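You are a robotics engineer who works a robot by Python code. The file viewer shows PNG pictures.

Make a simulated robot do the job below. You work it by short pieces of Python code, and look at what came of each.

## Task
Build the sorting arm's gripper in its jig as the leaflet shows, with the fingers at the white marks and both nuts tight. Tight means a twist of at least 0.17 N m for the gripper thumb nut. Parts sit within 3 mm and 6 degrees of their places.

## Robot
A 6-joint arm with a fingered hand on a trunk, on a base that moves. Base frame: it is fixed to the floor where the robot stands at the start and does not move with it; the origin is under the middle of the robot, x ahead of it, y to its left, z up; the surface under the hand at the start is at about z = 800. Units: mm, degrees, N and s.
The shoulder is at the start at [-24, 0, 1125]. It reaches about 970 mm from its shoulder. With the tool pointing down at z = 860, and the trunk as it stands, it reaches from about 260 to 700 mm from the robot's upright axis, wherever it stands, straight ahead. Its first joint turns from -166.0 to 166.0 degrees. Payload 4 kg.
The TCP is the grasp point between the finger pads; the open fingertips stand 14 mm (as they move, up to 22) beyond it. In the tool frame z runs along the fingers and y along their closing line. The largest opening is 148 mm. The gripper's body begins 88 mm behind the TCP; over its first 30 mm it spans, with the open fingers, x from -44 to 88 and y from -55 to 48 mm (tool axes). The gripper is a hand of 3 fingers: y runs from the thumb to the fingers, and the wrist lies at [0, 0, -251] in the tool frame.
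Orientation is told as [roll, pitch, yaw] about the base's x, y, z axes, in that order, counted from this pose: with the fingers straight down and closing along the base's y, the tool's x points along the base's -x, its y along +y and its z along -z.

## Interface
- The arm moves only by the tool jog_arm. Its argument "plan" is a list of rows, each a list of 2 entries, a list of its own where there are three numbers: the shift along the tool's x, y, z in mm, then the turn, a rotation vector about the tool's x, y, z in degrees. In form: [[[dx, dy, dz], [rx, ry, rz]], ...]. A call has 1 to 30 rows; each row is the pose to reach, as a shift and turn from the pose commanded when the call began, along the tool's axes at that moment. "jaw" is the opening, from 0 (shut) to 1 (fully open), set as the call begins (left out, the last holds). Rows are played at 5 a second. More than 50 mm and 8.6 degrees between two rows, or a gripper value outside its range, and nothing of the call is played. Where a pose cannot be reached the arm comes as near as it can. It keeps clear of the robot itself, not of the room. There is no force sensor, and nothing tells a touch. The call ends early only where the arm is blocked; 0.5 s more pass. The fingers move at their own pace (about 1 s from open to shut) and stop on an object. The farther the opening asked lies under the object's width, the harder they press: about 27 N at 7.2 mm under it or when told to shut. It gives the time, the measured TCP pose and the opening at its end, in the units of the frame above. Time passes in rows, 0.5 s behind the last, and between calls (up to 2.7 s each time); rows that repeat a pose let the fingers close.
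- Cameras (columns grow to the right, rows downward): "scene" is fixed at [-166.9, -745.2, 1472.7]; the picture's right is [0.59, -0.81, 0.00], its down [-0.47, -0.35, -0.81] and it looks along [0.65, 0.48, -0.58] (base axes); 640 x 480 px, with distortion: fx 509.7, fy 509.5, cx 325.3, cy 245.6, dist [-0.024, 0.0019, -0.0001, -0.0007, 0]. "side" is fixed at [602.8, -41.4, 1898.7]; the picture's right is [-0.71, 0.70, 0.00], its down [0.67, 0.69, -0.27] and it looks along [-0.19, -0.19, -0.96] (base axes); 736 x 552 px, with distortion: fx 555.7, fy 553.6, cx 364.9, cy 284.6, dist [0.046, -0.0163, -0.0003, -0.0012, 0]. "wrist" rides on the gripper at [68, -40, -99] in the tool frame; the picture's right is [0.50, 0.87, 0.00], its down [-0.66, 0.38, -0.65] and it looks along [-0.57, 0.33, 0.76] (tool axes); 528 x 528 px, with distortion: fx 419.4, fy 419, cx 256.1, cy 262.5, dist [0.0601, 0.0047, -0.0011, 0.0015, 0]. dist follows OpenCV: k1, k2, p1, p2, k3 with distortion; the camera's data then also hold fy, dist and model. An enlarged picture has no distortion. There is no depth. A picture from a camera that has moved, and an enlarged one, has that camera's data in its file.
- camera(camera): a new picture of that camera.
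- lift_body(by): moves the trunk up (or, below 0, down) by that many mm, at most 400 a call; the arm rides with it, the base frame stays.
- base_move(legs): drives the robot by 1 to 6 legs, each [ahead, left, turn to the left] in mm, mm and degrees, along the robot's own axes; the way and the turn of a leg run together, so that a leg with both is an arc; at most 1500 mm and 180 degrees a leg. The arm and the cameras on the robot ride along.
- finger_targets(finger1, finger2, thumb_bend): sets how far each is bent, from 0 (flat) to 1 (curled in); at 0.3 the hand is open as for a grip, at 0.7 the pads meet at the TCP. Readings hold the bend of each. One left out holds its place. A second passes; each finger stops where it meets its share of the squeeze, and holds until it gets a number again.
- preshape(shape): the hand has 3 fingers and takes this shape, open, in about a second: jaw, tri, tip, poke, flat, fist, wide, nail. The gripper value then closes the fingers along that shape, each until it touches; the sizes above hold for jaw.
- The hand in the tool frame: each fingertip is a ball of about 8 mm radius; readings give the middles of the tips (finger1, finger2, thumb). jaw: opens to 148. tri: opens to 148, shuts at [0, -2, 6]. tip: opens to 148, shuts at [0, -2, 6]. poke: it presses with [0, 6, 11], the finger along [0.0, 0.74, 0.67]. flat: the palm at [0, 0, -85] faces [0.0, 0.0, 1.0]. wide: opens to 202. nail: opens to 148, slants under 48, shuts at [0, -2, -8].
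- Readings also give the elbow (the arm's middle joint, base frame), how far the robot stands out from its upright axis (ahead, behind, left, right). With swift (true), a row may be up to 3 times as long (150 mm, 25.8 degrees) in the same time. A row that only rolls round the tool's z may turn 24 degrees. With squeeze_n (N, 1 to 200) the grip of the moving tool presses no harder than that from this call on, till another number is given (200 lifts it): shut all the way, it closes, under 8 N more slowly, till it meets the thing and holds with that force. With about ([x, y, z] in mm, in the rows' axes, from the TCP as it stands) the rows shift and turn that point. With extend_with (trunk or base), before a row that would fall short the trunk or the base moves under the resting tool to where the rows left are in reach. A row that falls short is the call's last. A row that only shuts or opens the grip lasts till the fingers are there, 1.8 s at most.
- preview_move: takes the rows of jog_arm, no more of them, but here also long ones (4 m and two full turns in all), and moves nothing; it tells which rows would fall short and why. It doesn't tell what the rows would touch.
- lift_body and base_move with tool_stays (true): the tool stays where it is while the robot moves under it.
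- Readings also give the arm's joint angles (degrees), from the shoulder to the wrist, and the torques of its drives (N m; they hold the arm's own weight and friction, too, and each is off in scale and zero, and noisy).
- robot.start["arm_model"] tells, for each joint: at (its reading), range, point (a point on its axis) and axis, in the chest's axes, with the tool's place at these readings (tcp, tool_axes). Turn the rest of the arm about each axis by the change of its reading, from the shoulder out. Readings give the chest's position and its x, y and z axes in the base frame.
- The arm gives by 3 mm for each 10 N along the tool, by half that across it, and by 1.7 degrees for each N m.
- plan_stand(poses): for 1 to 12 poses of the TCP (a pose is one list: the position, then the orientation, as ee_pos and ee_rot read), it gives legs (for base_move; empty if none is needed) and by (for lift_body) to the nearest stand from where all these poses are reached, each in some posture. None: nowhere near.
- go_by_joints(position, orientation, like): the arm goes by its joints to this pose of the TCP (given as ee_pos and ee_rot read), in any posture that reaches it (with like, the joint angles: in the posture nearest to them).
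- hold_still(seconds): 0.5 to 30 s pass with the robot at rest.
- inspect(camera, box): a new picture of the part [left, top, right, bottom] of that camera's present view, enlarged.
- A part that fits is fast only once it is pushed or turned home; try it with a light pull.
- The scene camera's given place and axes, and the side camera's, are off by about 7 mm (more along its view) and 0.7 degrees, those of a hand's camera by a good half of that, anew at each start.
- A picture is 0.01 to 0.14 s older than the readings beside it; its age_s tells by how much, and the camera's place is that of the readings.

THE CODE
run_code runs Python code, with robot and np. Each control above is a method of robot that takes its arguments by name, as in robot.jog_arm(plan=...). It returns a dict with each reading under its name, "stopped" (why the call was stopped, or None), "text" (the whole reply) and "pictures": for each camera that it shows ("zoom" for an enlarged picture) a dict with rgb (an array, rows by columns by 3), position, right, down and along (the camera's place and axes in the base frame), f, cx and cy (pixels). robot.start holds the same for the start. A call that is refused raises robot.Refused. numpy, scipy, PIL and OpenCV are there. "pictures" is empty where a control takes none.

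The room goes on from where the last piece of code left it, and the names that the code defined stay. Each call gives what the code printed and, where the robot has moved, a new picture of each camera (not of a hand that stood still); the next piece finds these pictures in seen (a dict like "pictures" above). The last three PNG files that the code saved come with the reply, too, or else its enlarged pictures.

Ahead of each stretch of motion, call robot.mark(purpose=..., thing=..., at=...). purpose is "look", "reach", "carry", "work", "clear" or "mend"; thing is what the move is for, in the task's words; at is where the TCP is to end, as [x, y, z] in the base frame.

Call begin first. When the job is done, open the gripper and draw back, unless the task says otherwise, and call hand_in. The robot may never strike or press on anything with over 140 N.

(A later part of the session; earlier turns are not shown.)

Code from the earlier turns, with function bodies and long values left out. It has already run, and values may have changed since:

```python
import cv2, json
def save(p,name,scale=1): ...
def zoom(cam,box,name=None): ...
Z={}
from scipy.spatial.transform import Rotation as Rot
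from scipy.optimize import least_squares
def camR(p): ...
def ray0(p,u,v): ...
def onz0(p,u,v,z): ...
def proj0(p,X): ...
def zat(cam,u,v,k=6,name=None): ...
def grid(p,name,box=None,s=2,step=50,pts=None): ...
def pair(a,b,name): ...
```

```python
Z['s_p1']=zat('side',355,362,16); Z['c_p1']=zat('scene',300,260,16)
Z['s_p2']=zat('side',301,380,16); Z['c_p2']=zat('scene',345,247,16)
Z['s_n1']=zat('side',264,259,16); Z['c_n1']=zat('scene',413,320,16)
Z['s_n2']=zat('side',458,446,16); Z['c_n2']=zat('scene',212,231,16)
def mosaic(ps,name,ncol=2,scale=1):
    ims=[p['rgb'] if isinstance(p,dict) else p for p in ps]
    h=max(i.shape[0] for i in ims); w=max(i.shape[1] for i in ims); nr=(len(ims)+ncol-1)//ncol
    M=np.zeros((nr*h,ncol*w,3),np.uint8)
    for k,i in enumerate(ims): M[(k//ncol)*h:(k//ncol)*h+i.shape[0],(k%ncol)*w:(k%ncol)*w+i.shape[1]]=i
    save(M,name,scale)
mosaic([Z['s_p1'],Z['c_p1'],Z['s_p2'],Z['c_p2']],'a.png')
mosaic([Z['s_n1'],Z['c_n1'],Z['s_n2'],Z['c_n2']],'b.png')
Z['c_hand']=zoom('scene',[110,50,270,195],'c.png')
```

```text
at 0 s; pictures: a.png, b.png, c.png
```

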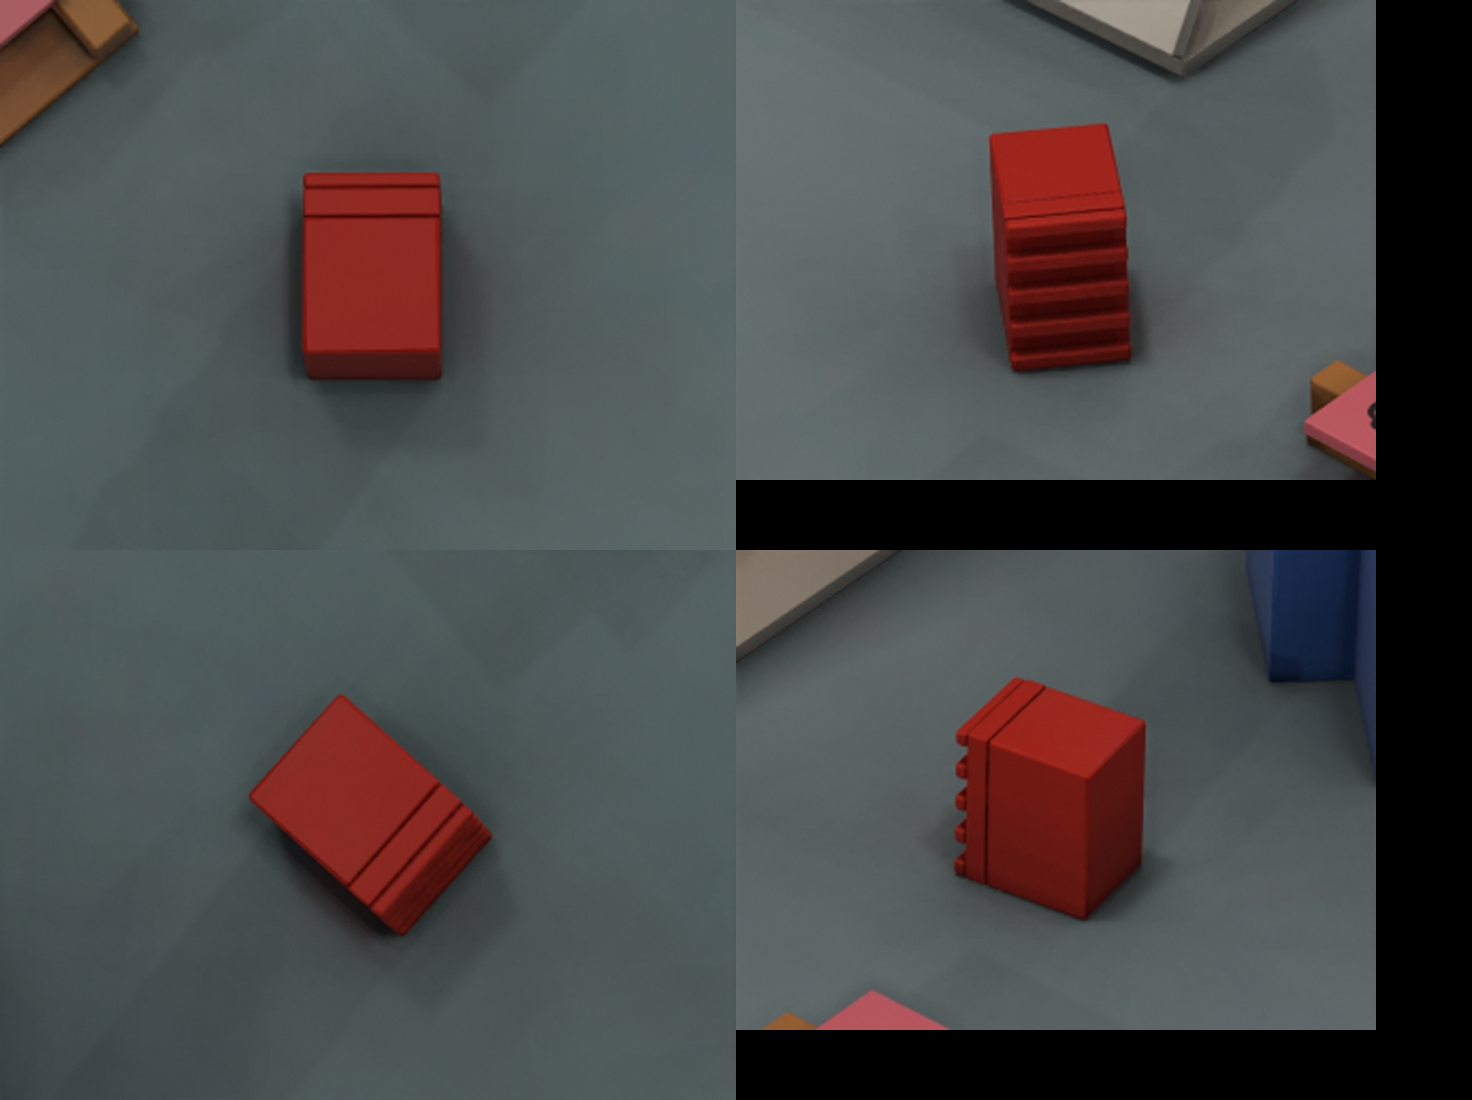

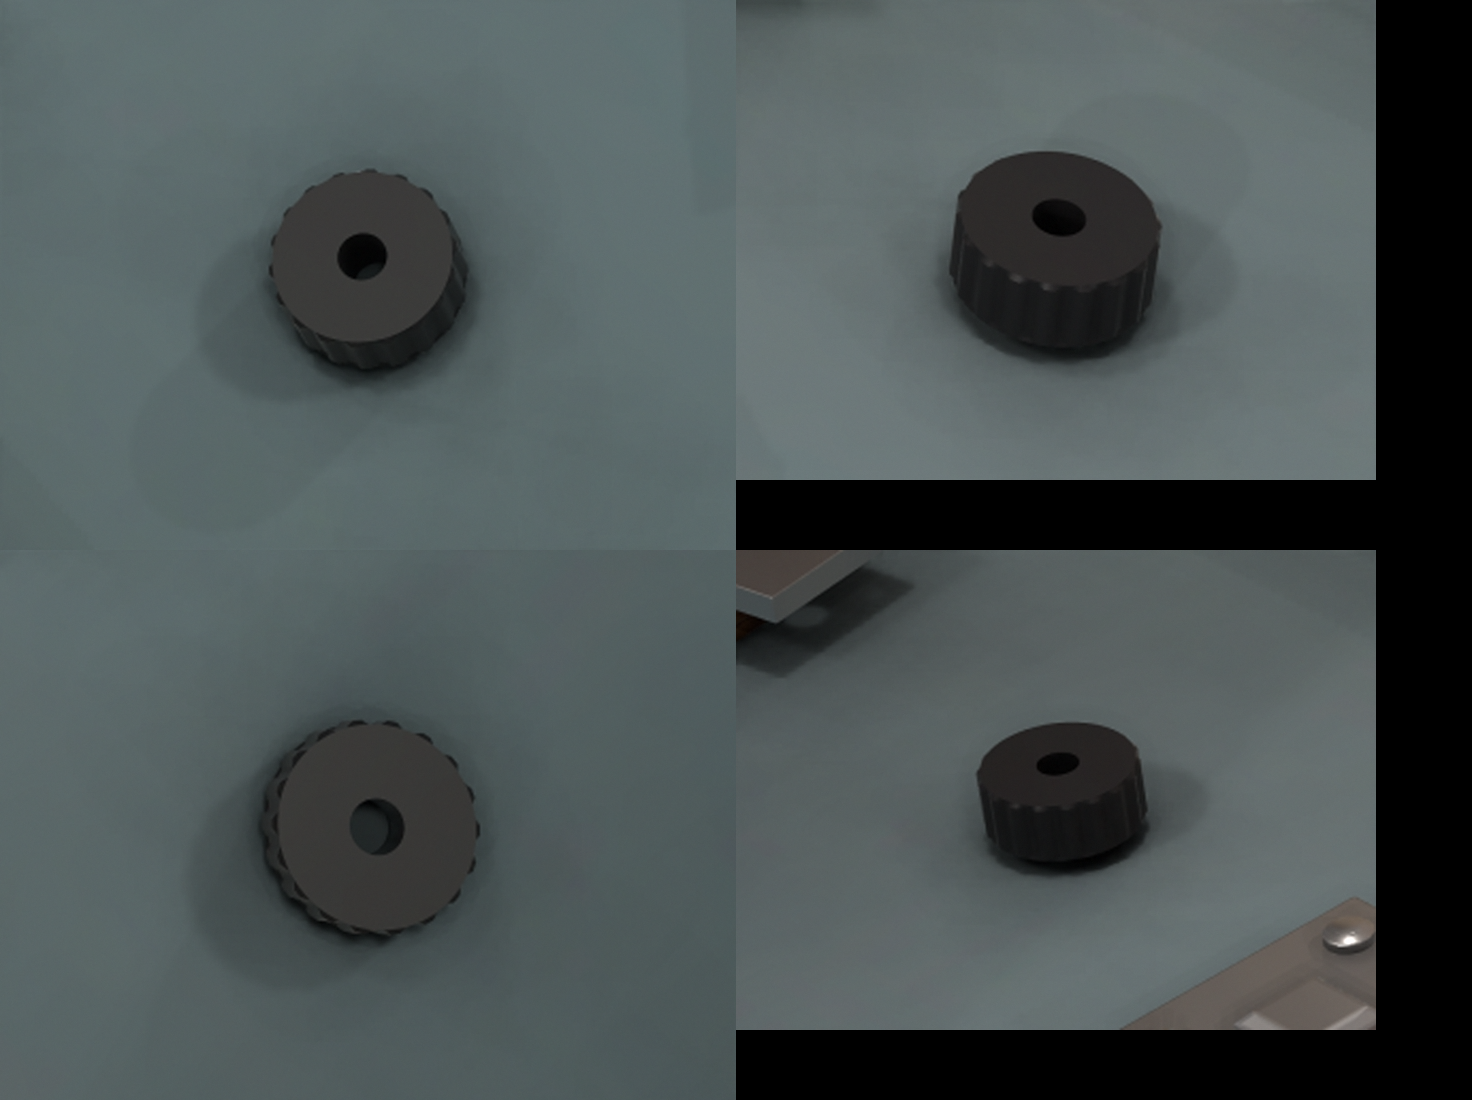

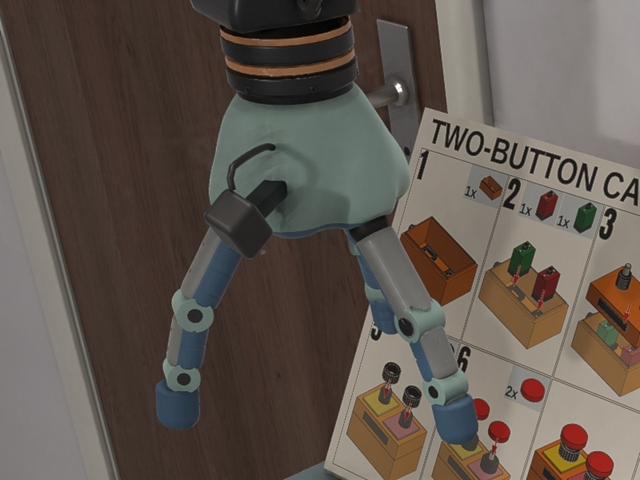

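```python
Z['w_r1']=zat('wrist',414,148,5); Z['w_r2']=zat('wrist',474,238,5.5); Z['w_cov']=zat('wrist',392,280,6)
Z['w_p1']=zat('wrist',98,156,8); Z['w_p2']=zat('wrist',27,207,8); Z['w_n2']=zat('wrist',321,234,8)
mosaic([Z['w_r1'],Z['w_r2'],Z['w_cov'],Z['w_n2']],'a.png')
save(Z['s_jig'],'b.png')
Z['w_thumb']=zoom('wrist',[170,345,350,527],'c.png')
```

```text
at 0 s; pictures: a.png, b.png, c.png
```

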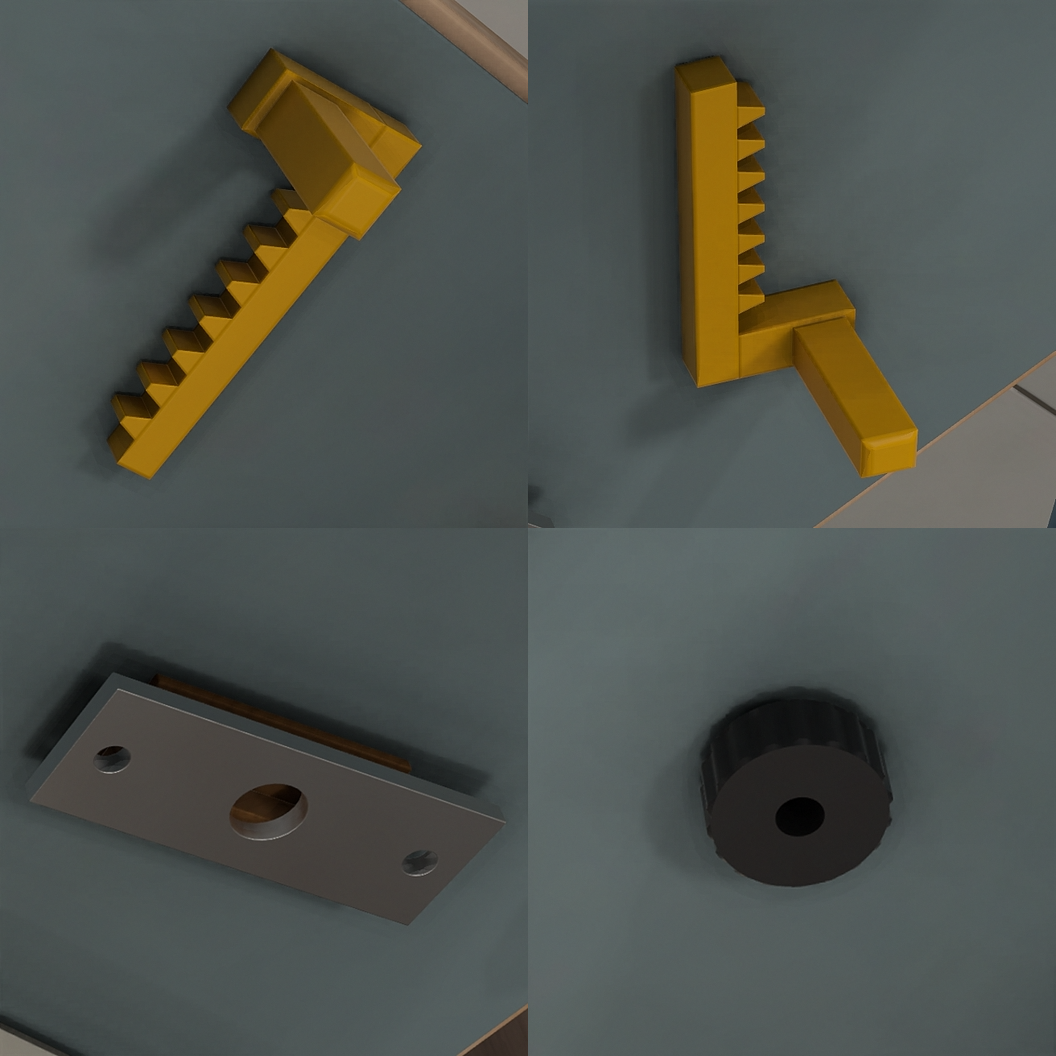

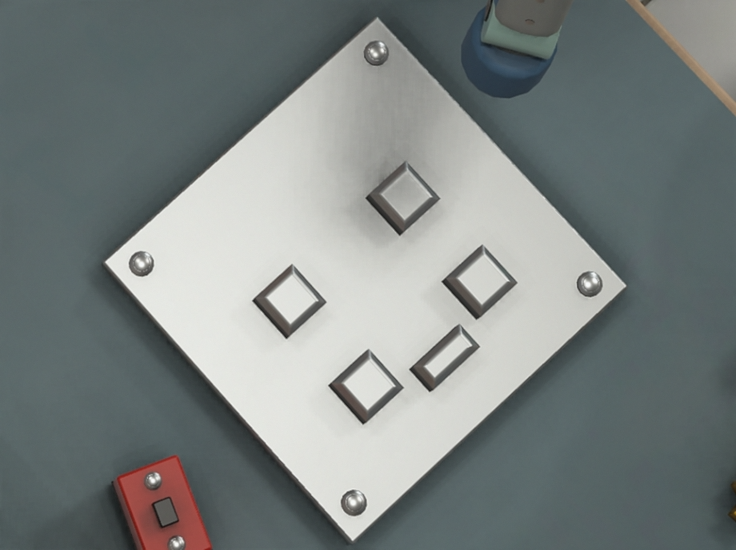

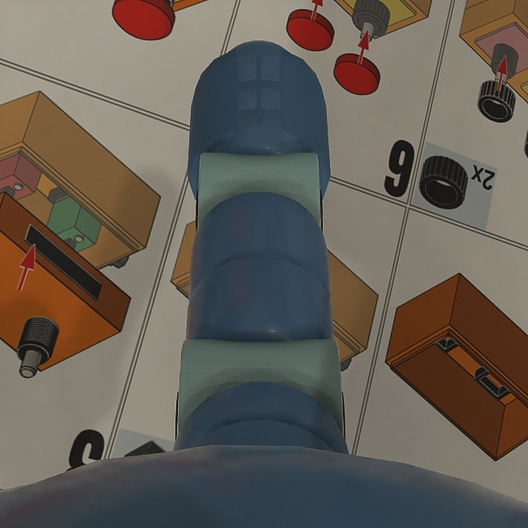

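```python
def camof(p):
    s=p['rgb'].shape[:2]
    return 'wrist' if s==(528,528) else ('scene' if s[0]==480 or s[1]==640 else 'side')
CC={'scene':np.zeros(6),'side':np.zeros(6),'wrist':np.zeros(6)}
def campose(p,cc=None):
    cc=CC if cc is None else cc
    c=cc[camof(p)]; R=camR(p)   # rows: cam axes
    o=np.array(p['position'],float)+R.T@c[:3]
    R2=Rot.from_rotvec(np.radians(c[3:6])).as_matrix().T@R
    return o,R2
def projp(p,X,o,R):
    c=(np.atleast_2d(X)-o)@R.T
    x,y=c[:,0]/c[:,2],c[:,1]/c[:,2]
    if p.get('dist') is not None:
        k1,k2,p1,p2,k3=p['dist']; r2=x*x+y*y; q=1+k1*r2+k2*r2**2+k3*r2**3
        x,y=x*q+2*p1*x*y+p2*(r2+2*x*x), y*q+p1*(r2+2*y*y)+2*p2*x*y
    return np.c_[p['f']*x+p['cx'],p.get('fy',p['f'])*y+p['cy']]
def proj(p,X,cc=None):
    o,R=campose(p,cc); return projp(p,np.array(X,float),o,R)
def ray(p,u,v):
    o,R=campose(p)
    if p.get('dist') is not None:
        K=np.array([[p['f'],0,p['cx']],[0,p.get('fy',p['f']),p['cy']],[0,0,1]])
        x,y=cv2.undistortPoints(np.array([[[u,v]]],float),K,np.array(p['dist'],float))[0,0]
    else: x,y=(u-p['cx'])/p['f'],(v-p['cy'])/p['f']
    d=R.T@np.array([x,y,1]); return o,d/np.linalg.norm(d)
def onz(p,u,v,z):
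    o,d=ray(p,u,v); return o+d*(z-o[2])/d[2]
def tri(obs):
    A=np.zeros((3,3));b=np.zeros(3)
    for p,u,v in obs:
        o,d=ray(p,u,v); M=np.eye(3)-np.outer(d,d); A+=M;b+=M@o
    return np.linalg.solve(A,b)
PT={
'jA':[('s_jig',378,17),('c_jig',294,396),('w_jig',208,27)],
'jB':[('s_jig',626,286),('c_jig',57,250),('w_jig',505,233)],
'jC':[('s_jig',353,542),('c_jig',338,91),('w_jig',297,486)],
'jD':[('s_jig',105,263),('c_jig',575,217),('w_jig',25,336)],
'cA':[('s_cov',223,60),('c_cov',444,309),('w_cov',119,161)],
'cB':[('s_cov',609,370),('c_cov',100,193),('w_cov',505,294)],
'cC':[('s_cov',517,509),('c_cov',211,123),('w_cov',408,397)],
'cD':[('s_cov',129,195),('c_cov',550,235),('w_cov',30,272)],
'n2':[('s_n2',377,277),('c_n2',322,214),('w_n2',272,289)],
'n1':[('s_n1',362,256),('c_n1',323,217)],
'pin':[('s_pin',340,253),('c_pin',331,170)],
'srv':[('s_servo',323,288),('c_servo',341,93)],
'g1':[('s_green',221,267),('c_green',454,172)],
'g2':[('s_green',507,241),('c_green',181,227)],
'bs1':[('s_blue',395,97),('c_blue',307,181)],
'bs2':[('s_blue',346,435),('c_blue',274,47)],
'b1':[('s_blue',228,187),('c_blue',439,236)],
'b2':[('s_blue',207,329),('c_blue',424,185)],
'b3':[('s_blue',505,213),('c_blue',212,250)],
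'b4':[('s_blue',489,357),('c_blue',203,192)],
'p2a':[('s_p2',340,145),('c_p2',351,228)],
'p2b':[('s_p2',249,247),('c_p2',409,171)],
'r1':[('s_r1',438,113),('c_r1',223,161),('w_r1',358,204)],
'r2':[('s_r2',482,446),('c_r2',249,61),('w_r2',362,460)],
}
names=list(PT); X0=np.array([tri([(Z[k],u,v) for k,u,v in PT[n]]) for n in names])
def res(x):
    cc={'scene':x[:6],'side':x[6:12],'wrist':x[12:18]}; X=x[18:].reshape(-1,3); r=[]
    for i,n in enumerate(names):
        for k,u,v in PT[n]: r+=list((proj(Z[k],X[i],cc)[0]-[u,v])/1.5)
    r+=list(x[:6]/[4,4,7,.4,.4,.4])+list(x[6:12]/[4,4,7,.4,.4,.4])+list(x[12:18]/[2.3,2.3,3,.25,.25,.25])
    D=dict(zip(names,X))
    for g in (['jA','jB','jC','jD'],['cA','cB','cC','cD'],['n1','n2'],['g1','g2'],['r1','r2'],['b1','b2','b3','b4']):
        z=np.array([D[a][2] for a in g]); r+=list((z-z.mean())/0.2)
    return np.array(r)
s=least_squares(res,np.r_[np.zeros(18),X0.ravel()],loss='soft_l1')
print(np.std(s.fun),s.x[:18].reshape(3,6))
CC={'scene':s.x[:6].copy(),'side':s.x[6:12].copy(),'wrist':s.x[12:18].copy()}
D=dict(zip(names,s.x[18:].reshape(-1,3)))
for n in names: print(n,D[n])
for a,b in [('jA','jB'),('jB','jC'),('cA','cB'),('cB','cC'),('g1','g2'),('bs1','bs2'),('b1','b2'),('b1','b3'),('p2a','p2b')]: print(a,b,np.linalg.norm(D[a]-D[b]))
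```

```text
0.5527342613187224 [[-1.23  3.68 -4.15  0.72 -0.42 -0.01]
 [ 1.39  2.06  5.45  0.27 -0.26  0.02]
 [-0.89  1.32 -0.85  0.14 -0.15 -0.04]]
jA [361.87 -85.69 800.31]
jB [368.49  29.38 800.37]
jC [487.8   22.71 800.34]
jD [481.55 -92.28 800.3 ]
cA [485.42 149.89 808.92]
cB [474.4  239.27 808.89]
cC [505.7  243.18 808.95]
cD [516.68 153.73 808.95]
n2 [481.73  80.42 806.  ]
n1 [ 493.71 -455.17  805.97]
pin [ 522.73 -527.66  811.74]
srv [ 408.17 -327.25  838.84]
g1 [ 389.42 -483.89  810.43]
g2 [ 333.02 -438.27  810.43]
bs1 [ 666.72 -246.32  858.  ]
bs2 [ 722.42 -199.65  857.63]
b1 [ 709.62 -264.79  822.76]
b2 [ 733.62 -244.78  822.59]
b3 [ 668.36 -216.2   822.71]
b4 [ 692.41 -195.63  822.6 ]
p2a [ 600.37 -228.77  818.23]
p2b [ 616.99 -227.45  818.47]
r1 [327.67  79.88 839.76]
r2 [410.99 250.82 839.76]
jA jB 115.26096595269314
jB jC 119.49441184057362
cA cB 90.05538125938001
cB cC 31.54145987717793
g1 g2 72.52987802323516
bs1 bs2 72.66911827606397
b1 b2 31.25385655723409
b1 b3 63.74622369079275
p2a p2b 16.669410776829697
at 0 s; pictures: none, as the robot has not moved
```

```python
lib=r'''
import numpy as np, cv2
from scipy.spatial.transform import Rotation as Rot
from scipy.ndimage import map_coordinates
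class G:
    def __init__(s): s.P=[];s.T=[];s.sol=[];s.cyl=[];s.tag=[];s.cur=''
    def seg(s,a,b,n=6,m=0.12):
        a=np.array(a,float);b=np.array(b,float); t=np.linspace(m,1-m,n)[:,None] if n>1 else np.array([[.5]])
        s.P.append(a+(b-a)*t); d=(b-a)/(np.linalg.norm(b-a)+1e-9); s.T.append(np.tile(d,(n,1))); s.tag+=[s.cur]*n
    def loop(s,pts,z,n=6,close=True):
        k=len(pts)
        for i in range(k if close else k-1):
            ni=n[i] if isinstance(n,(list,tuple)) else n
            if ni: s.seg([*pts[i],z],[*pts[(i+1)%k],z],ni)
    def rect(s,x0,x1,y0,y1,z,n=6): s.loop([(x0,y0),(x1,y0),(x1,y1),(x0,y1)],z,n)
    def verts(s,pts,z0,z1,n=4):
        for p in pts: s.seg([*p,z0],[*p,z1],n)
    def solid(s,x0,x1,y0,y1,z0,z1):
        s.sol.append((np.array([[-1,0,0],[1,0,0],[0,-1,0],[0,1,0],[0,0,-1],[0,0,1.]]),np.array([-min(x0,x1),max(x0,x1),-min(y0,y1),max(y0,y1),-z0,z1])))
    def prism(s,pts,z0,z1):
        pts=np.array(pts,float); c=pts.mean(0); N=[];d=[]
        for i in range(len(pts)):
            e=pts[(i+1)%len(pts)]-pts[i]; n=np.array([e[1],-e[0]]); n/=np.linalg.norm(n)
            if n@(pts[i]-c)<0:n=-n
            N.append([*n,0]); d.append(n@pts[i])
        s.sol.append((np.array(N+[[0,0,-1],[0,0,1]],float),np.array(d+[-z0,z1])))
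    def box(s,x0,x1,y0,y1,z0,z1,n=6,nv=4,nb=None):
        s.rect(x0,x1,y0,y1,z1,n); nb=n if nb is None else nb
        if nb: s.rect(x0,x1,y0,y1,z0,nb)
        if nv: s.verts([(x0,y0),(x1,y0),(x1,y1),(x0,y1)],z0,z1,nv)
        s.solid(x0,x1,y0,y1,z0,z1)
    def circ(s,x,y,z,r,n=16):
        a=np.arange(n)*2*np.pi/n
        s.P.append(np.c_[x+r*np.cos(a),y+r*np.sin(a),z+0*a]); s.T.append(np.c_[-np.sin(a),np.cos(a),0*a]); s.tag+=[s.cur]*n
    def cylsil(s,x,y,r,z0,z1,eye,n=6,solid=True):
        d=np.array([eye[0]-x,eye[1]-y]); L=max(np.linalg.norm(d),r*1.01); a=np.arctan2(d[1],d[0]); b=np.arccos(r/L)
        for q in (a+b,a-b): s.seg([x+r*np.cos(q),y+r*np.sin(q),z0],[x+r*np.cos(q),y+r*np.sin(q),z1],n)
        if solid: s.cylsol(x,y,r,z0,z1)
    def cylsol(s,x,y,r,z0,z1):
        a=np.arange(16)*np.pi/8; N=np.c_[np.cos(a),np.sin(a),0*a]
        s.sol.append((np.r_[N,[[0,0,-1],[0,0,1]]],np.r_[N@[x,y,0]+r*0.98,-z0,z1]))
    def out(s): return np.concatenate(s.P),np.concatenate(s.T)
def hidden(P,eye,sols,eps=0.25):
    Dv=eye-P; h=np.zeros(len(P),bool)
    for N,d in sols:
        num=(d-eps)[None,:]-P@N.T; den=Dv@N.T
        with np.errstate(divide='ignore',invalid='ignore'): t=num/den
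        t0=np.where(den<-1e-9,t,0).max(1).clip(0,None); t1=np.where(den>1e-9,t,1).min(1).clip(None,1)
        par=((np.abs(den)<=1e-9)&(num<0)).any(1)
        h|=(t0<t1)&~par
    return h
def prep(p):
    if '_im' not in p:
        im=np.sqrt(p['rgb'].astype(np.float32)/255+0.004)*255
        p['_im']=cv2.GaussianBlur(im,(0,0),0.8)
    return p['_im']
def find_edges(p,uv,nrm,R,thr=2.0):
    im=prep(p); st=0.5; s=np.arange(-R-1,R+1.01,st); tg=np.c_[-nrm[:,1],nrm[:,0]]
    prof=0
    for k in (-2,-1,0,1,2):
        xy=(uv[:,None,:]+s[None,:,None]*nrm[:,None,:]+k*tg[:,None,:]).astype(np.float32)
        prof=prof+cv2.remap(im,xy[...,0],xy[...,1],cv2.INTER_LINEAR,borderMode=cv2.BORDER_REPLICATE)/5
    g=np.linalg.norm(prof[:,2:]-prof[:,:-2],axis=2); s=s[1:-1]
    pk=(g[:,1:-1]>=g[:,:-2])&(g[:,1:-1]>=g[:,2:])
    sc=np.where(pk,np.sqrt(g[:,1:-1])*np.exp(-0.5*(s[1:-1]/(R*0.75))**2),0)
    i=sc.argmax(1)+1; a=np.arange(len(uv)); g0,g1,g2=g[a,i-1],g[a,i],g[a,i+1]
    off=s[i]+st*0.5*(g0-g2)/np.minimum(g0-2*g1+g2,-1e-6)
    ok=(sc.max(1)>0)&(g1>thr)
    return off,g1,ok
'''
exec(lib)
PV={};PR={}
def par(n,v,sig=None):
    PV[n]=float(v); PR[n]=(float(v),sig if sig else 1e3)
class Dm:
    def __init__(s,t,V): s.t=t;s.V=V
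    def __getattr__(s,k): return s.V[s.t+'.'+k]
def dims(t,sig=2.0,**kw):
    for k,v in kw.items(): par(t+'.'+k,v,sig)
def m_jig(d,eye):
    g=G(); g.box(-d.u0,d.u1,-d.v,d.v,-d.t,0,n=12,nv=1,nb=0)
    for (x0,x1,y0,y1) in [(d.ka,d.kb,d.kc,d.kd),(-d.kb,-d.ka,d.kc,d.kd),(d.ka,d.kb,-d.kd,-d.kc),(-d.kb,-d.ka,-d.kd,-d.kc),(-d.e1,-d.e0,-d.ev,d.ev)]:
        g.rect(x0,x1,y0,y1,0,4); g.verts([(x0,y0),(x1,y0),(x1,y1),(x0,y1)],0,d.h0,2); g.solid(x0,x1,y0,y1,0,d.h0)
        g.rect(x0+d.c,x1-d.c,y0+d.c,y1-d.c,d.h1,3); g.solid(x0+d.c,x1-d.c,y0+d.c,y1-d.c,0,d.h1)
        g.rect(x0,x1,y0,y1,d.h0,3)
    return g
def m_blue(d,eye):
    g=G()
    g.rect(-d.u0,d.u1,-d.w,d.w,d.h,[10,6,10,6]); g.rect(-d.u0,d.u1,-d.w,d.w,0,[8,5,8,5]); g.verts([(-d.u0,-d.w),(d.u1,-d.w),(d.u1,d.w),(-d.u0,d.w)],0,d.h,6)
    g.rect(-d.p0,d.p1,-d.pw,d.pw,d.h,[8,5,8,5]); g.verts([(-d.p0,-d.pw),(d.p1,-d.pw),(d.p1,d.pw),(-d.p0,d.pw)],d.pz,d.h,3); g.rect(-d.p0,d.p1,-d.pw,d.pw,d.pz,3)
    g.solid(-d.u0,-d.p0,-d.w,d.w,0,d.h);g.solid(d.p1,d.u1,-d.w,d.w,0,d.h);g.solid(-d.u0,d.u1,d.pw,d.w,0,d.h);g.solid(-d.u0,d.u1,-d.w,-d.pw,0,d.h);g.solid(-d.u0,d.u1,-d.w,d.w,0,d.pz)
    for s in (1,-1):
        g.rect(-d.aw,d.aw,s*d.w,s*d.av,d.ah,[4,6,4,6]); g.loop([(-d.aw,s*d.w),(-d.aw,s*d.av),(d.aw,s*d.av),(d.aw,s*d.w)],0,4,False)
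        g.verts([(-d.aw,s*d.av),(d.aw,s*d.av)],0,d.ah,6); g.solid(-d.aw,d.aw,s*(d.w-1),s*d.av,0,d.ah)
        g.cur='stud'; g.cylsil(0,s*d.sv,d.sr,d.ah,d.sh-2,eye,8); g.circ(0,s*d.sv,d.sh,d.st,8); g.cur=''
    return g
def m_servo(d,eye):
    g=G(); c=d.c
    g.rect(-d.u0,d.u1,-d.w,d.w,0,[8,5,8,5]); g.verts([(-d.u0,-d.w),(d.u1,-d.w),(d.u1,d.w),(-d.u0,d.w)],0,d.h-c,8); g.solid(-d.u0,d.u1,-d.w,d.w,0,d.h-c)
    g.rect(-d.u0,d.u1,-d.w,d.w,d.h-c,[8,5,8,5]); g.solid(-d.u0+c,d.u1-c,-d.w+c,d.w-c,0,d.h)
    for a,b in ((-d.u0,-d.u0-d.el),(d.u1,d.u1+d.el)):
        for z in (d.e0,d.e1): g.loop([(a,-d.ew),(b,-d.ew),(b,d.ew),(a,d.ew)],z,[2,5,2],False)
        g.solid(a,b,-d.ew,d.ew,d.e0,d.e1)
    g.rect(d.l0,d.l1,-d.lw,d.lw,d.h,3)
    g.cur='shaft'; g.cylsil(0,0,d.sr,d.h,d.sh-1,eye,5); g.circ(0,0,d.sh-1,d.sr,12)
    return g
def m_green(d,eye):
    g=G()
    g.rect(-d.L,d.L,-d.w,d.w,0,[10,6,10,6]); g.verts([(-d.L,-d.w),(d.L,-d.w),(d.L,d.w),(-d.L,d.w)],0,d.h,3)
    for s in (1,-1):
        g.rect(-d.L,d.L,s*d.wi,s*d.w,d.h,[12,1,12,1]); g.solid(-d.L,d.L,s*d.wi,s*d.w,0,d.h)
        g.seg([s*d.L,-d.wi,d.t],[s*d.L,d.wi,d.t],8); g.seg([-d.L,s*d.wi,d.t],[d.L,s*d.wi,d.t],6)
        g.box(-d.aw,d.aw,s*d.w,s*d.av,0,d.ah,n=5,nv=3,nb=3)
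        g.cur='hole'; g.circ(0,s*d.sv,d.ah,d.hr,16); g.cur='mark'
        for q in (1,-1):
            for e in (1,-1): g.seg([q*d.m+e*d.mw,s*d.wi,d.h],[q*d.m+e*d.mw,s*d.w,d.h],1)
        g.cur=''
        g.solid(-d.L,d.L,s*d.pw,s*d.w,0,d.t)
    g.rect(-d.p0,d.p1,-d.pw,d.pw,d.t,[8,5,8,5]); g.rect(-d.p0,d.p1,-d.pw,d.pw,0,[4,3,4,3])
    g.solid(-d.L,-d.p0,-d.w,d.w,0,d.t); g.solid(d.p1,d.L,-d.w,d.w,0,d.t)
    return g
def m_cover(d,eye):
    g=G(); g.box(-d.w,d.w,-d.L,d.L,0,d.t,n=[6,12,6,12],nv=1)
    g.cur='hole'; g.circ(0,0,d.t,d.R,20)
    for s in(1,-1): g.circ(0,s*d.sv,d.t,d.hr,12)
    return g
def m_nut(d,eye):
    g=G(); g.circ(0,0,d.h,d.R,36); g.cur='hole'; g.circ(0,0,d.h,d.hr,20); g.cur=''; g.cylsil(0,0,d.R2,d.z0,d.h,eye,4,False); g.cylsol(0,0,d.R,d.z0,d.h)
    return g
def m_pad(d,eye):   # origin: middle of the socket body, ribs toward +x
    g=G(); w=d.w
    g.loop([(d.a,-w),(-w,-w),(-w,w),(d.a,w)],d.h,6,False); g.loop([(d.a,-w),(-w,-w),(-w,w),(d.a,w)],0,6,False)
    g.verts([(-w,-w),(-w,w)],0,d.h,7); g.solid(-w,d.a,-w,w,0,d.h); g.seg([d.b,-w,d.h-.3],[d.b,w,d.h-.3],6); g.solid(d.a-1,d.b,-w,w,0.3,d.h-.3)
    return g
def m_rack(d,eye):  # origin: foot of the finger post; the bar runs toward +x and lies at y=+b0..b1
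    g=G()
    g.loop([(-d.k0,d.b1),(d.L,d.b1),(d.L,d.b0)],d.h,[14,2],False); g.loop([(-d.k0,d.b1),(d.L,d.b1),(d.L,d.b0)],0,[14,2],False)
    g.loop([(-d.k0,d.b1),(-d.k0,-d.kv),(d.k1,-d.kv),(d.k1,d.b0)],d.h,[6,3,5],False); g.loop([(-d.k0,d.b1),(-d.k0,-d.kv),(d.k1,-d.kv),(d.k1,d.b0)],0,[6,3,5],False)
    g.verts([(-d.k0,d.b1),(d.L,d.b1),(d.L,d.b0),(-d.k0,-d.kv),(d.k1,-d.kv)],0,d.h,3)
    g.solid(-d.k0,d.L,d.b0,d.b1,0,d.h); g.solid(-d.k0,d.k1,-d.kv,d.b0+1,0,d.h)
    g.cur='post'; p=d.p; g.verts([(-p,-p),(p,-p),(p,p),(-p,p)],d.h,d.H-1,8); g.rect(-p,p,-p,p,d.H-1,3); g.solid(-p,p,-p,p,0,d.H-1); g.solid(-p+1,p-1,-p+1,p-1,0,d.H)
    g.cur='tooth'
    for i in range(7):
        x=d.t0+i*d.tp; pts=[(x-d.tb,d.b0),(x-d.tt,d.ty),(x+d.tt,d.ty),(x+d.tb,d.b0)]
        g.loop(pts,d.h,[2,1,2],False); g.prism(pts,0,d.h)
    return g
def m_pin(d,eye):
    g=G(); g.cur='hub'; g.cylsil(0,0,d.hr,d.h,d.H-1,eye,6); g.circ(0,0,d.H-1,d.hr,24); g.circ(0,0,d.h,d.hr,16); g.cylsol(0,0,d.rr,0,d.h); g.cur='tooth'
    for i in range(10):
        a=i*np.pi/5; M=np.array([[np.cos(a),-np.sin(a)],[np.sin(a),np.cos(a)]])
        pts=[M@q for q in [(d.rr,-d.w0),(d.rm,-d.w1),(d.R,-d.w2),(d.R,d.w2),(d.rm,d.w1),(d.rr,d.w0)]]
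        g.loop(pts,d.h-1,[1,2,1,2,1],False); g.loop(pts,0,[0,1,1,1,0],False); g.verts([pts[2],pts[3]],0,d.h-1,2); g.prism(pts,0,d.h-1)
    return g
MOD=dict(jig=m_jig,blue=m_blue,servo=m_servo,green=m_green,cover=m_cover,nut=m_nut,pad=m_pad,rack=m_rack,pin=m_pin)
# some extra points for first guesses
def loc(X,o,yaw):
    a=np.radians(yaw); M=np.array([[np.cos(a),np.sin(a),0],[-np.sin(a),np.cos(a),0],[0,0,1]]); return M@(np.array(X)-o)
for n,z,pts in [('s_jig',800.3,[(367,199),(402,235),(440,198),(405,162),(253,301),(289,338),(326,301),(292,264),(442,281),(478,318),(517,281),(329,386),(363,423),(403,386),(410,369),(430,391),(480,347),(460,324)])]:
    for u,v in pts: print((u,v),loc(onz(Z[n],u,v,z),np.array([426,-12,800.3]),-93.2))
print('rack')
for u,v,z in [(503,189,804.3),(269,476,804.3),(239,447,804.3),(438,206,804.3),(388,90,804.3),(348,135,804.3),(250,397,804.3),(394,220,804.3)]: print(onz(Z['s_r1'],u,v,z))
for u,v,z in [(255,59,804.3),(296,58,804.3),(303,469,804.3),(339,403,804.3),(453,399,804.3),(326,100,804.3),(357,355,804.3)]: print(onz(Z['s_r2'],u,v,z))
print('servo',[onz(Z['s_servo'],u,v,830) for u,v in [(370,155),(457,207),(343,372),(255,321)]])
print(tri([(Z['s_servo'],385,173),(Z['c_servo'],305,241)]),tri([(Z['s_servo'],412,223),(Z['c_servo'],265,204)]))
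print('green',[tri([(Z['s_green'],*a),(Z['c_green'],*b)]) for a,b in [((241,68),(505,347)),((458,48),(284,395)),((324,236),(371,252)),((421,379),(238,149)),((250,111),(478,306)),((481,399),(168,99))]])
print('pad1',[onz(Z['s_p1'],u,v,818.3) for u,v in [(305,216),(440,216),(441,351),(306,351),(304,174)]])
print('pad2',[onz(Z['s_p2'],u,v-550,818.3) for u,v in [(340,695),(249,797),(350,887),(441,784),(472,811)]])
```

```text
(367, 199) [ 36.55 -16.88   0.  ]
(402, 235) [ 20.82 -17.4    0.  ]
(440, 198) [ 21.34 -34.66   0.  ]
(405, 162) [ 37.12 -34.19   0.  ]
(253, 301) [36.93 32.51  0.  ]
(289, 338) [20.89 31.82  0.  ]
(326, 301) [21.62 15.09  0.  ]
(292, 264) [37.29 15.25  0.  ]
(442, 281) [  1.84 -16.94   0.  ]
(478, 318) [-14.11 -17.48   0.  ]
(517, 281) [-13.91 -34.86   0.  ]
(329, 386) [ 1.62 32.52  0.  ]
(363, 423) [-13.79  32.31   0.  ]
(403, 386) [-13.79  14.99   0.  ]
(410, 369) [-11.42   9.69   0.  ]
(430, 391) [-20.54   9.66   0.  ]
(480, 347) [-21.08 -11.67   0.  ]
(460, 324) [-11.7  -11.89   0.  ]
rack
[320.81 103.17 804.3 ]
[397.05 107.6  804.3 ]
[397.11  99.62 804.3 ]
[332.78  96.17 804.3 ]
[322.46  73.62 804.3 ]
[335.1   73.93 804.3 ]
[388.23  94.65 804.3 ]
[341.25  91.76 804.3 ]
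[381.09 183.   804.3 ]
[375.19 188.53 804.3 ]
[432.33 239.17 804.3 ]
[418.18 236.21 804.3 ]
[401.88 251.19 804.3 ]
[377.03 197.83 804.3 ]
[408.97 232.93 804.3 ]
servo [array([ 381.51, -342.67,  830.  ]), array([ 376.92, -323.35,  830.  ]), array([ 415.36, -314.78,  830.  ]), array([ 420.28, -333.9 ,  830.  ])]
[ 381.88 -338.47  828.9 ] [ 385.19 -327.37  829.16]
green [array([ 348.5 , -521.45,  809.65]), array([ 304.91, -486.39,  809.49]), array([ 362.78, -476.18,  799.66]), array([ 372.  , -430.27,  799.56]), array([ 355.09, -510.41,  810.53]), array([ 367.11, -411.61,  810.57])]
pad1 [array([ 511.6 , -177.58,  818.3 ]), array([ 499.57, -165.74,  818.3 ]), array([ 511.25, -153.6 ,  818.3 ]), array([ 523.24, -165.39,  818.3 ]), array([ 508.02, -181.45,  818.3 ])]
pad2 [array([ 600.41, -228.81,  818.3 ]), array([ 616.97, -227.46,  818.3 ]), array([ 615.53, -210.56,  818.3 ]), array([ 598.93, -211.95,  818.3 ]), array([ 598.44, -206.82,  818.3 ])]
at 0 s; pictures: none, as the robot has not moved
```

```python
lib2=r'''
INST={}
def inst(n,t,x,y,z,yaw,ontable=False):
    INST[n]=dict(t=t,tab=ontable)
    for k,v,s in zip(('x','y','z','yaw','rx','ry'),(x,y,z,yaw,0,0),(50,50,50,30,10,10)): par(n+':'+k,v,s)
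def ipose(n,V=None):
    V=PV if V is None else V
    R=Rot.from_euler('xyz',[V[n+':rx'],V[n+':ry'],V[n+':yaw']],degrees=True).as_matrix()
    return np.array([V[n+':x'],V[n+':y'],V[n+':z']+(V['T'] if INST[n]['tab'] else 0)]),R
CK=['x','y','z','a','b','c']
def vpose(p,V=None):
    V=PV if V is None else V
    cam=camof(p); c=np.array([V['cam.'+cam+k] for k in CK])
    if '_R' not in p: p['_R']=camR(p)
    R=p['_R']; o=np.array(p['position'],float)+R.T@c[:3]
    R=Rot.from_rotvec(np.radians(c[3:6])).as_matrix().T@R
    j=p.get('jit')
    if j and (j+'x') in V:
        e=np.array([V[j+k] for k in CK]); Q=Rot.from_rotvec(np.radians(e[3:])).as_matrix(); t=p['tcp']
        o=t+Q@(o-t)+e[:3]; R=R@Q.T
    return o,R
def campose(p,cc=None): return vpose(p)
def geom(p,n,V):
    o,R=vpose(p,V); t,Ri=ipose(n,V); eye=Ri.T@(o-t); ty=INST[n]['t']
    g=MOD[ty](Dm(ty,V),eye); P,T=g.out()
    return g,P@Ri.T+t,T@Ri.T,o,R,eye,P
def visible(p,n,occl=()):
    g,P,T,o,R,eye,Pl=geom(p,n,PV); h=hidden(Pl,eye,g.sol)
    for m in occl:
        if m==n: continue
        t,Ri=ipose(m); e=Ri.T@(o-t); ty=INST[m]['t']; h|=hidden((P-t)@Ri,e,MOD[ty](Dm(ty,PV),e).sol,eps=0.05)
    for (a,b,r) in p.get('caps',[]):
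        Dv=o-P; 
        for s in np.linspace(0,1,max(2,int(np.linalg.norm(b-a)/3))):
            c=a+(b-a)*s; tt=(((c-P)*Dv).sum(1)/(Dv*Dv).sum(1)).clip(0,1); h|=np.linalg.norm(P+tt[:,None]*Dv-c,axis=1)<r
    uv=projp(p,P,o,R); d=projp(p,P+0.1*T,o,R)-uv; L=np.linalg.norm(d,axis=1); dist=(P-o)@R[2]; ppm=p['f']/dist
    H,W=p['rgb'].shape[:2]
    ok=~h&(uv[:,0]>4)&(uv[:,0]<W-5)&(uv[:,1]>4)&(uv[:,1]<H-5)&(L/0.1/ppm>0.2)&(dist>10)
    d/=L[:,None]+1e-12
    return g,uv,np.c_[-d[:,1],d[:,0]],ok,ppm
def match(p,n,Rmm,occl=(),tags=None):
    g,uv,nr,ok,ppm=visible(p,n,occl)
    if tags is not None: ok&=np.array([t in tags for t in g.tag])
    idx=np.where(ok)[0]
    if len(idx)<3: return None
    pm=np.median(ppm[idx]); off,gm,k=find_edges(p,uv[idx],nr[idx],max(2.5,Rmm*pm))
    idx=idx[k]
    if len(idx)<3: return None
    return dict(p=p,n=n,idx=idx,q=uv[idx]+off[k,None]*nr[idx],nr=nr[idx],pm=pm,sig=np.hypot(0.12*pm,0.5)*np.sqrt(max(1,len(idx)/40)))
def bres(b,V):
    g,P,T,o,R,eye,Pl=geom(b['p'],b['n'],V)
    return ((projp(b['p'],P[b['idx']],o,R)-b['q'])*b['nr']).sum(1)
def deps(b,free):
    n=b['n'];p=b['p']; pre=[n+':',INST[n]['t']+'.','cam.'+camof(p)]+([p['jit']] if p.get('jit') else [])
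    return [i for i,k in enumerate(free) if k=='T' or any(k.startswith(x) for x in pre)]
def fit(pairs,free,radii=(2,1.2,0.7,0.5),occl=(),extra=None,verbose=True,tags=None,prior=None):
    free=list(free); prior=prior or {}
    for Rmm in radii:
        B=[b for b in (match(p,n,Rmm,occl,tags) for p,n in pairs) if b]
        Js=[]
        for b in B:
            r=bres(b,PV); ix=deps(b,free); J=np.zeros((len(r),len(ix)))
            for j,i in enumerate(ix):
                k=free[i]; v=PV[k]; PV[k]=v+1e-3; J[:,j]=(bres(b,PV)-r)/1e-3; PV[k]=v
            Js.append((r,ix,J))
        if extra:
            r=np.array(extra(PV)); J=np.zeros((len(r),len(free)))
            for j,k in enumerate(free):
                v=PV[k]; PV[k]=v+1e-3; J[:,j]=(np.array(extra(PV))-r)/1e-3; PV[k]=v
            EX=(r,J)
        dx=np.zeros(len(free)); pr=[prior.get(k,PR[k]) for k in free]; mu=np.array([a[0]-PV[k] for a,k in zip(pr,free)]); w0=np.array([1/a[1]**2 for a in pr])
        for it in range(8):
            A=np.diag(w0); y=w0*mu
            for b,(r,ix,J) in zip(B,Js):
                e=r+J@dx[ix]; c=max(0.7,0.3*Rmm*b['pm']); w=1/(1+(e/c)**2)/b['sig']**2
                A[np.ix_(ix,ix)]+=J.T@(J*w[:,None]); y[ix]-=J.T@(w*r)
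            if extra: A+=EX[1].T@EX[1]; y-=EX[1].T@EX[0]
            dx=np.linalg.solve(A,y)
        for k,d in zip(free,dx): PV[k]+=d
    sd=dict(zip(free,np.sqrt(np.diag(np.linalg.inv(A)))))
    if verbose: print(' '.join('%s/%s:%d,%.2f'%(b['n'],camof(b['p'])[:2],len(b['idx']),np.median(np.abs(bres(b,PV)))/b['pm']) for b in B))
    return sd
def overlay(p,ns,occl=(),s=1):
    im=np.ascontiguousarray(p['rgb']).copy()
    if s!=1: im=cv2.resize(im,None,fx=s,fy=s,interpolation=cv2.INTER_CUBIC)
    for n in ([ns] if isinstance(ns,str) else ns):
        g,uv,nr,ok,ppm=visible(p,n,occl)
        for q,m in zip(uv[ok],nr[ok]):
            t=np.array([m[1],-m[0]])*2.5; q=(q+.5)*s-.5
            cv2.line(im,tuple(((q-t)*16).round().astype(int)),tuple(((q+t)*16).round().astype(int)),(255,0,255) if INST[n]['t'] not in('pad',) else (0,255,255),1,cv2.LINE_AA,4)
    return im
def keys(pre): return [k for k in PV if k.startswith(pre)]
def show(pre,sd=None): print(pre,' '.join('%s=%.2f%s'%(k[len(pre):],PV[k],('(%.2f)'%sd[k] if sd and k in sd else '')) for k in keys(pre)))
'''
exec(lib2)
for cam,sg in (('scene',[4,4,7,.4,.4,.4]),('side',[4,4,7,.4,.4,.4]),('wrist',[2.3,2.3,3,.25,.25,.25])):
    for k,v,s_ in zip(CK,CC[cam],sg): par('cam.'+cam+k,0,s_); PV['cam.'+cam+k]=v
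par('T',794.3,10)
dims('jig',u0=49.5,u1=65.7,v=59.8,t=6,ka=9.7,kb=25.4,kc=16.2,kd=33.6,e0=22.9,e1=32.2,ev=10.8,h0=8,h1=11,c=3)
dims('blue',u0=22.1,u1=41.6,w=15.6,h=28.4,p0=10.5,p1=30.2,pw=10.5,pz=4,aw=9,av=45,ah=30,sv=36.3,sr=3,sh=63.5,st=2)
dims('servo',u0=10,u1=29.7,w=9.9,h=34.8,c=1,el=7,ew=9,e0=27,e1=29.5,l0=21.5,l1=28,lw=5,sr=3,sh=44.5)
dims('green',L=55,w=28,wi=24,h=15.3,t=5.3,aw=9,av=45,ah=16.1,sv=36.3,hr=3.5,m=42.2,mw=1.2,p0=10.7,p1=30.7,pw=10.8)
dims('cover',w=15.8,L=45,t=4,R=8,hr=3.5,sv=36.3)
dims('nut',R=12,R2=12.4,h=11.7,z0=2,hr=3.3)
dims('pad',w=8.4,a=12,b=13.5,h=24)
dims('rack',k0=6,k1=6,kv=6,L=70.7,b0=15.6,b1=23.6,h=10,p=5,H=45.4,t0=14.2,tp=7.85,tb=2.7,tt=0.8,ty=11)
dims('pin',hr=7.5,h=9,H=17.4,rr=9.5,rm=12.5,R=15,w0=1.5,w1=1.7,w2=0.6)
inst('jig','jig',424.3,-23.3,6,-93.2,True); inst('blue','blue',694.6,-223,0,-49.7,True); inst('servo','servo',408.2,-327.3,0,-167.3,True)
inst('green','green',361.2,-461.1,0,51,True); inst('cover','cover',495.55,196.5,10.6,7.1,True)
inst('n1','nut',493.7,-455.2,0,0,True); inst('n2','nut',481.7,80.4,0,0,True)
inst('p1','pad',511.4,-165.6,0,-134.5,True); inst('p2','pad',608,-219.7,0,95,True)
inst('r1','rack',327.67,79.88,0,3.3,True); inst('r2','rack',411,250.8,0,-132.4,True)
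q=onz(Z['s_pin'],348,181,802.5); inst('pin','pin',522.7,-527.7,0,np.degrees(np.arctan2(q[1]+527.7,q[0]-522.7)),True)
KN={'jig':'jig','blue':'blue','servo':'servo','green':'green','cover':'cov','n1':'n1','n2':'n2','p1':'p1','p2':'p2','r1':'r1','r2':'r2','pin':'pin'}
PAIRS0=[(Z[c+'_'+k],n) for n,k in KN.items() for c in 'scw' if c+'_'+k in Z]
import time; t0=time.time()
for t in MOD:
    ns=[n for n in INST if INST[n]['t']==t]
    fr=keys(t+'.')+[n+':'+k for n in ns for k in (('x','y') if t=='nut' else ('x','y','yaw'))]+(['cover:z'] if t=='cover' else [])
    sd=fit([(p,n) for p,n in PAIRS0 if n in ns],fr,radii=(1.5,1,0.7,0.5)); show(t+'.')
print(time.time()-t0)
mosaic([overlay(Z[k],n) for k,n in [('s_jig','jig'),('c_jig','jig'),('s_blue','blue'),('c_blue','blue')]],'a.png')
mosaic([overlay(Z[k],n) for k,n in [('s_servo','servo'),('c_servo','servo'),('s_green','green'),('c_green','green')]],'b.png')
mosaic([overlay(Z[k],n) for k,n in [('s_pin','pin'),('c_pin','pin'),('s_r1','r1'),('c_r1','r1')]],'c.png')
```

```text
Traceback (most recent call last):
  File "code16", line 100, in <module>
    dims('jig',u0=49.5,u1=65.7,v=59.8,t=6,ka=9.7,kb=25.4,kc=16.2,kd=33.6,e0=22.9,e1=32.2,ev=10.8,h0=8,h1=11,c=3)
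    ~~~~^^^^^^^^^^^^^^^^^^^^^^^^^^^^^^^^^^^^^^^^^^^^^^^^^^^^^^^^^^^^^^^^^^^^^^^^^^^^^^^^^^^^^^^^^^^^^^^^^^^^^^^^
TypeError: dims() got multiple values for argument 't'
at 0 s; pictures: none, as the robot has not moved
```

```python
class Dm:
    def __init__(s,t,V): s._t=t;s._V=V
    def __getattr__(s,k): return s._V[s._t+'.'+k]
def dims(_t,sig=2.0,**kw):
    for k,v in kw.items(): par(_t+'.'+k,v,sig)
dims('jig',u0=49.5,u1=65.7,v=59.8,t=6,ka=9.7,kb=25.4,kc=16.2,kd=33.6,e0=22.9,e1=32.2,ev=10.8,h0=8,h1=11,c=3)
dims('blue',u0=22.1,u1=41.6,w=15.6,h=28.4,p0=10.5,p1=30.2,pw=10.5,pz=4,aw=9,av=45,ah=30,sv=36.3,sr=3,sh=63.5,st=2)
dims('servo',u0=10,u1=29.7,w=9.9,h=34.8,c=1,el=7,ew=9,e0=27,e1=29.5,l0=21.5,l1=28,lw=5,sr=3,sh=44.5)
dims('green',L=55,w=28,wi=24,h=15.3,t=5.3,aw=9,av=45,ah=16.1,sv=36.3,hr=3.5,m=42.2,mw=1.2,p0=10.7,p1=30.7,pw=10.8)
dims('cover',w=15.8,L=45,t=4,R=8,hr=3.5,sv=36.3)
dims('nut',R=12,R2=12.4,h=11.7,z0=2,hr=3.3)
dims('pad',w=8.4,a=12,b=13.5,h=24)
dims('rack',k0=6,k1=6,kv=6,L=70.7,b0=15.6,b1=23.6,h=10,p=5,H=45.4,t0=14.2,tp=7.85,tb=2.7,tt=0.8,ty=11)
dims('pin',hr=7.5,h=9,H=17.4,rr=9.5,rm=12.5,R=15,w0=1.5,w1=1.7,w2=0.6)
inst('jig','jig',424.3,-23.3,6,-93.2,True); inst('blue','blue',694.6,-223,0,-49.7,True); inst('servo','servo',408.2,-327.3,0,-167.3,True)
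inst('green','green',361.2,-461.1,0,51,True); inst('cover','cover',495.55,196.5,10.6,7.1,True)
inst('n1','nut',493.7,-455.2,0,0,True); inst('n2','nut',481.7,80.4,0,0,True)
inst('p1','pad',511.4,-165.6,0,-134.5,True); inst('p2','pad',608,-219.7,0,95,True)
inst('r1','rack',327.67,79.88,0,3.3,True); inst('r2','rack',411,250.8,0,-132.4,True)
q=onz(Z['s_pin'],348,181,802.5); inst('pin','pin',522.7,-527.7,0,np.degrees(np.arctan2(q[1]+527.7,q[0]-522.7)),True)
KN={'jig':'jig','blue':'blue','servo':'servo','green':'green','cover':'cov','n1':'n1','n2':'n2','p1':'p1','p2':'p2','r1':'r1','r2':'r2','pin':'pin'}
PAIRS0=[(Z[c+'_'+k],n) for n,k in KN.items() for c in 'scw' if c+'_'+k in Z]
import time; t0=time.time()
for t in MOD:
    ns=[n for n in INST if INST[n]['t']==t]
    fr=keys(t+'.')+[n+':'+k for n in ns for k in (('x','y') if t=='nut' else ('x','y','yaw'))]+(['cover:z'] if t=='cover' else [])
    sd=fit([(p,n) for p,n in PAIRS0 if n in ns],fr,radii=(1.5,1,0.7,0.5)); show(t+'.')
print(time.time()-t0)
mosaic([overlay(Z[k],n) for k,n in [('s_jig','jig'),('c_jig','jig'),('s_blue','blue'),('c_blue','blue')]],'a.png')
mosaic([overlay(Z[k],n) for k,n in [('s_servo','servo'),('c_servo','servo'),('s_green','green'),('c_green','green')]],'b.png')
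mosaic([overlay(Z[k],n) for k,n in [('s_pin','pin'),('c_pin','pin'),('s_r1','r1'),('c_r1','r1')]],'c.png')
```

```text
jig/si:226,0.11 jig/sc:187,0.28 jig/wr:237,0.25
jig. u0=49.70 u1=65.61 v=59.91 t=6.00 ka=9.67 kb=25.61 kc=16.61 kd=32.80 e0=22.80 e1=32.04 ev=10.10 h0=7.32 h1=12.57 c=2.12
blue/si:158,0.09 blue/sc:184,0.07
blue. u0=22.17 u1=42.11 w=16.12 h=28.13 p0=10.53 p1=30.68 pw=10.52 pz=2.34 aw=8.97 av=45.36 ah=31.13 sv=36.22 sr=3.02 sh=63.82 st=1.96
servo/si:121,0.09 servo/sc:119,0.12
servo. u0=9.61 u1=30.11 w=10.03 h=34.91 c=1.32 el=6.99 ew=9.54 e0=27.14 e1=27.90 l0=22.22 l1=28.41 lw=5.10 sr=2.85 sh=44.40
green/si:224,0.13 green/sc:220,0.09
green. L=55.30 w=28.29 wi=24.16 h=15.57 t=5.53 aw=8.97 av=45.19 ah=16.29 sv=36.28 hr=3.46 m=41.68 mw=1.17 p0=10.78 p1=30.85 pw=10.84
cover/si:102,0.04 cover/sc:101,0.19 cover/wr:99,0.08
cover. w=15.98 L=45.21 t=4.89 R=7.62 hr=3.48 sv=36.23
n1/si:64,0.06 n1/sc:62,0.05 n2/si:56,0.04 n2/sc:61,0.17 n2/wr:63,0.07
nut. R=11.99 R2=12.46 h=11.69 z0=2.00 hr=3.25
p1/si:36,0.11 p1/sc:37,0.09 p1/wr:37,0.12 p2/si:30,0.05 p2/sc:44,0.18 p2/wr:32,0.03
pad. w=8.55 a=12.00 b=13.84 h=24.42
r1/si:121,0.06 r1/sc:100,0.19 r1/wr:114,0.06 r2/si:130,0.08 r2/sc:125,0.23 r2/wr:127,0.14
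rack. k0=6.06 k1=5.93 kv=7.12 L=70.39 b0=15.34 b1=23.69 h=8.96 p=5.03 H=44.95 t0=14.68 tp=7.90 tb=2.57 tt=0.81 ty=10.52
pin/si:165,0.08 pin/sc:145,0.08
pin. hr=7.00 h=7.37 H=17.58 rr=9.50 rm=12.42 R=14.98 w0=1.75 w1=1.77 w2=0.67
5.310710906982422
at 0 s; pictures: a.png, b.png, c.png
```

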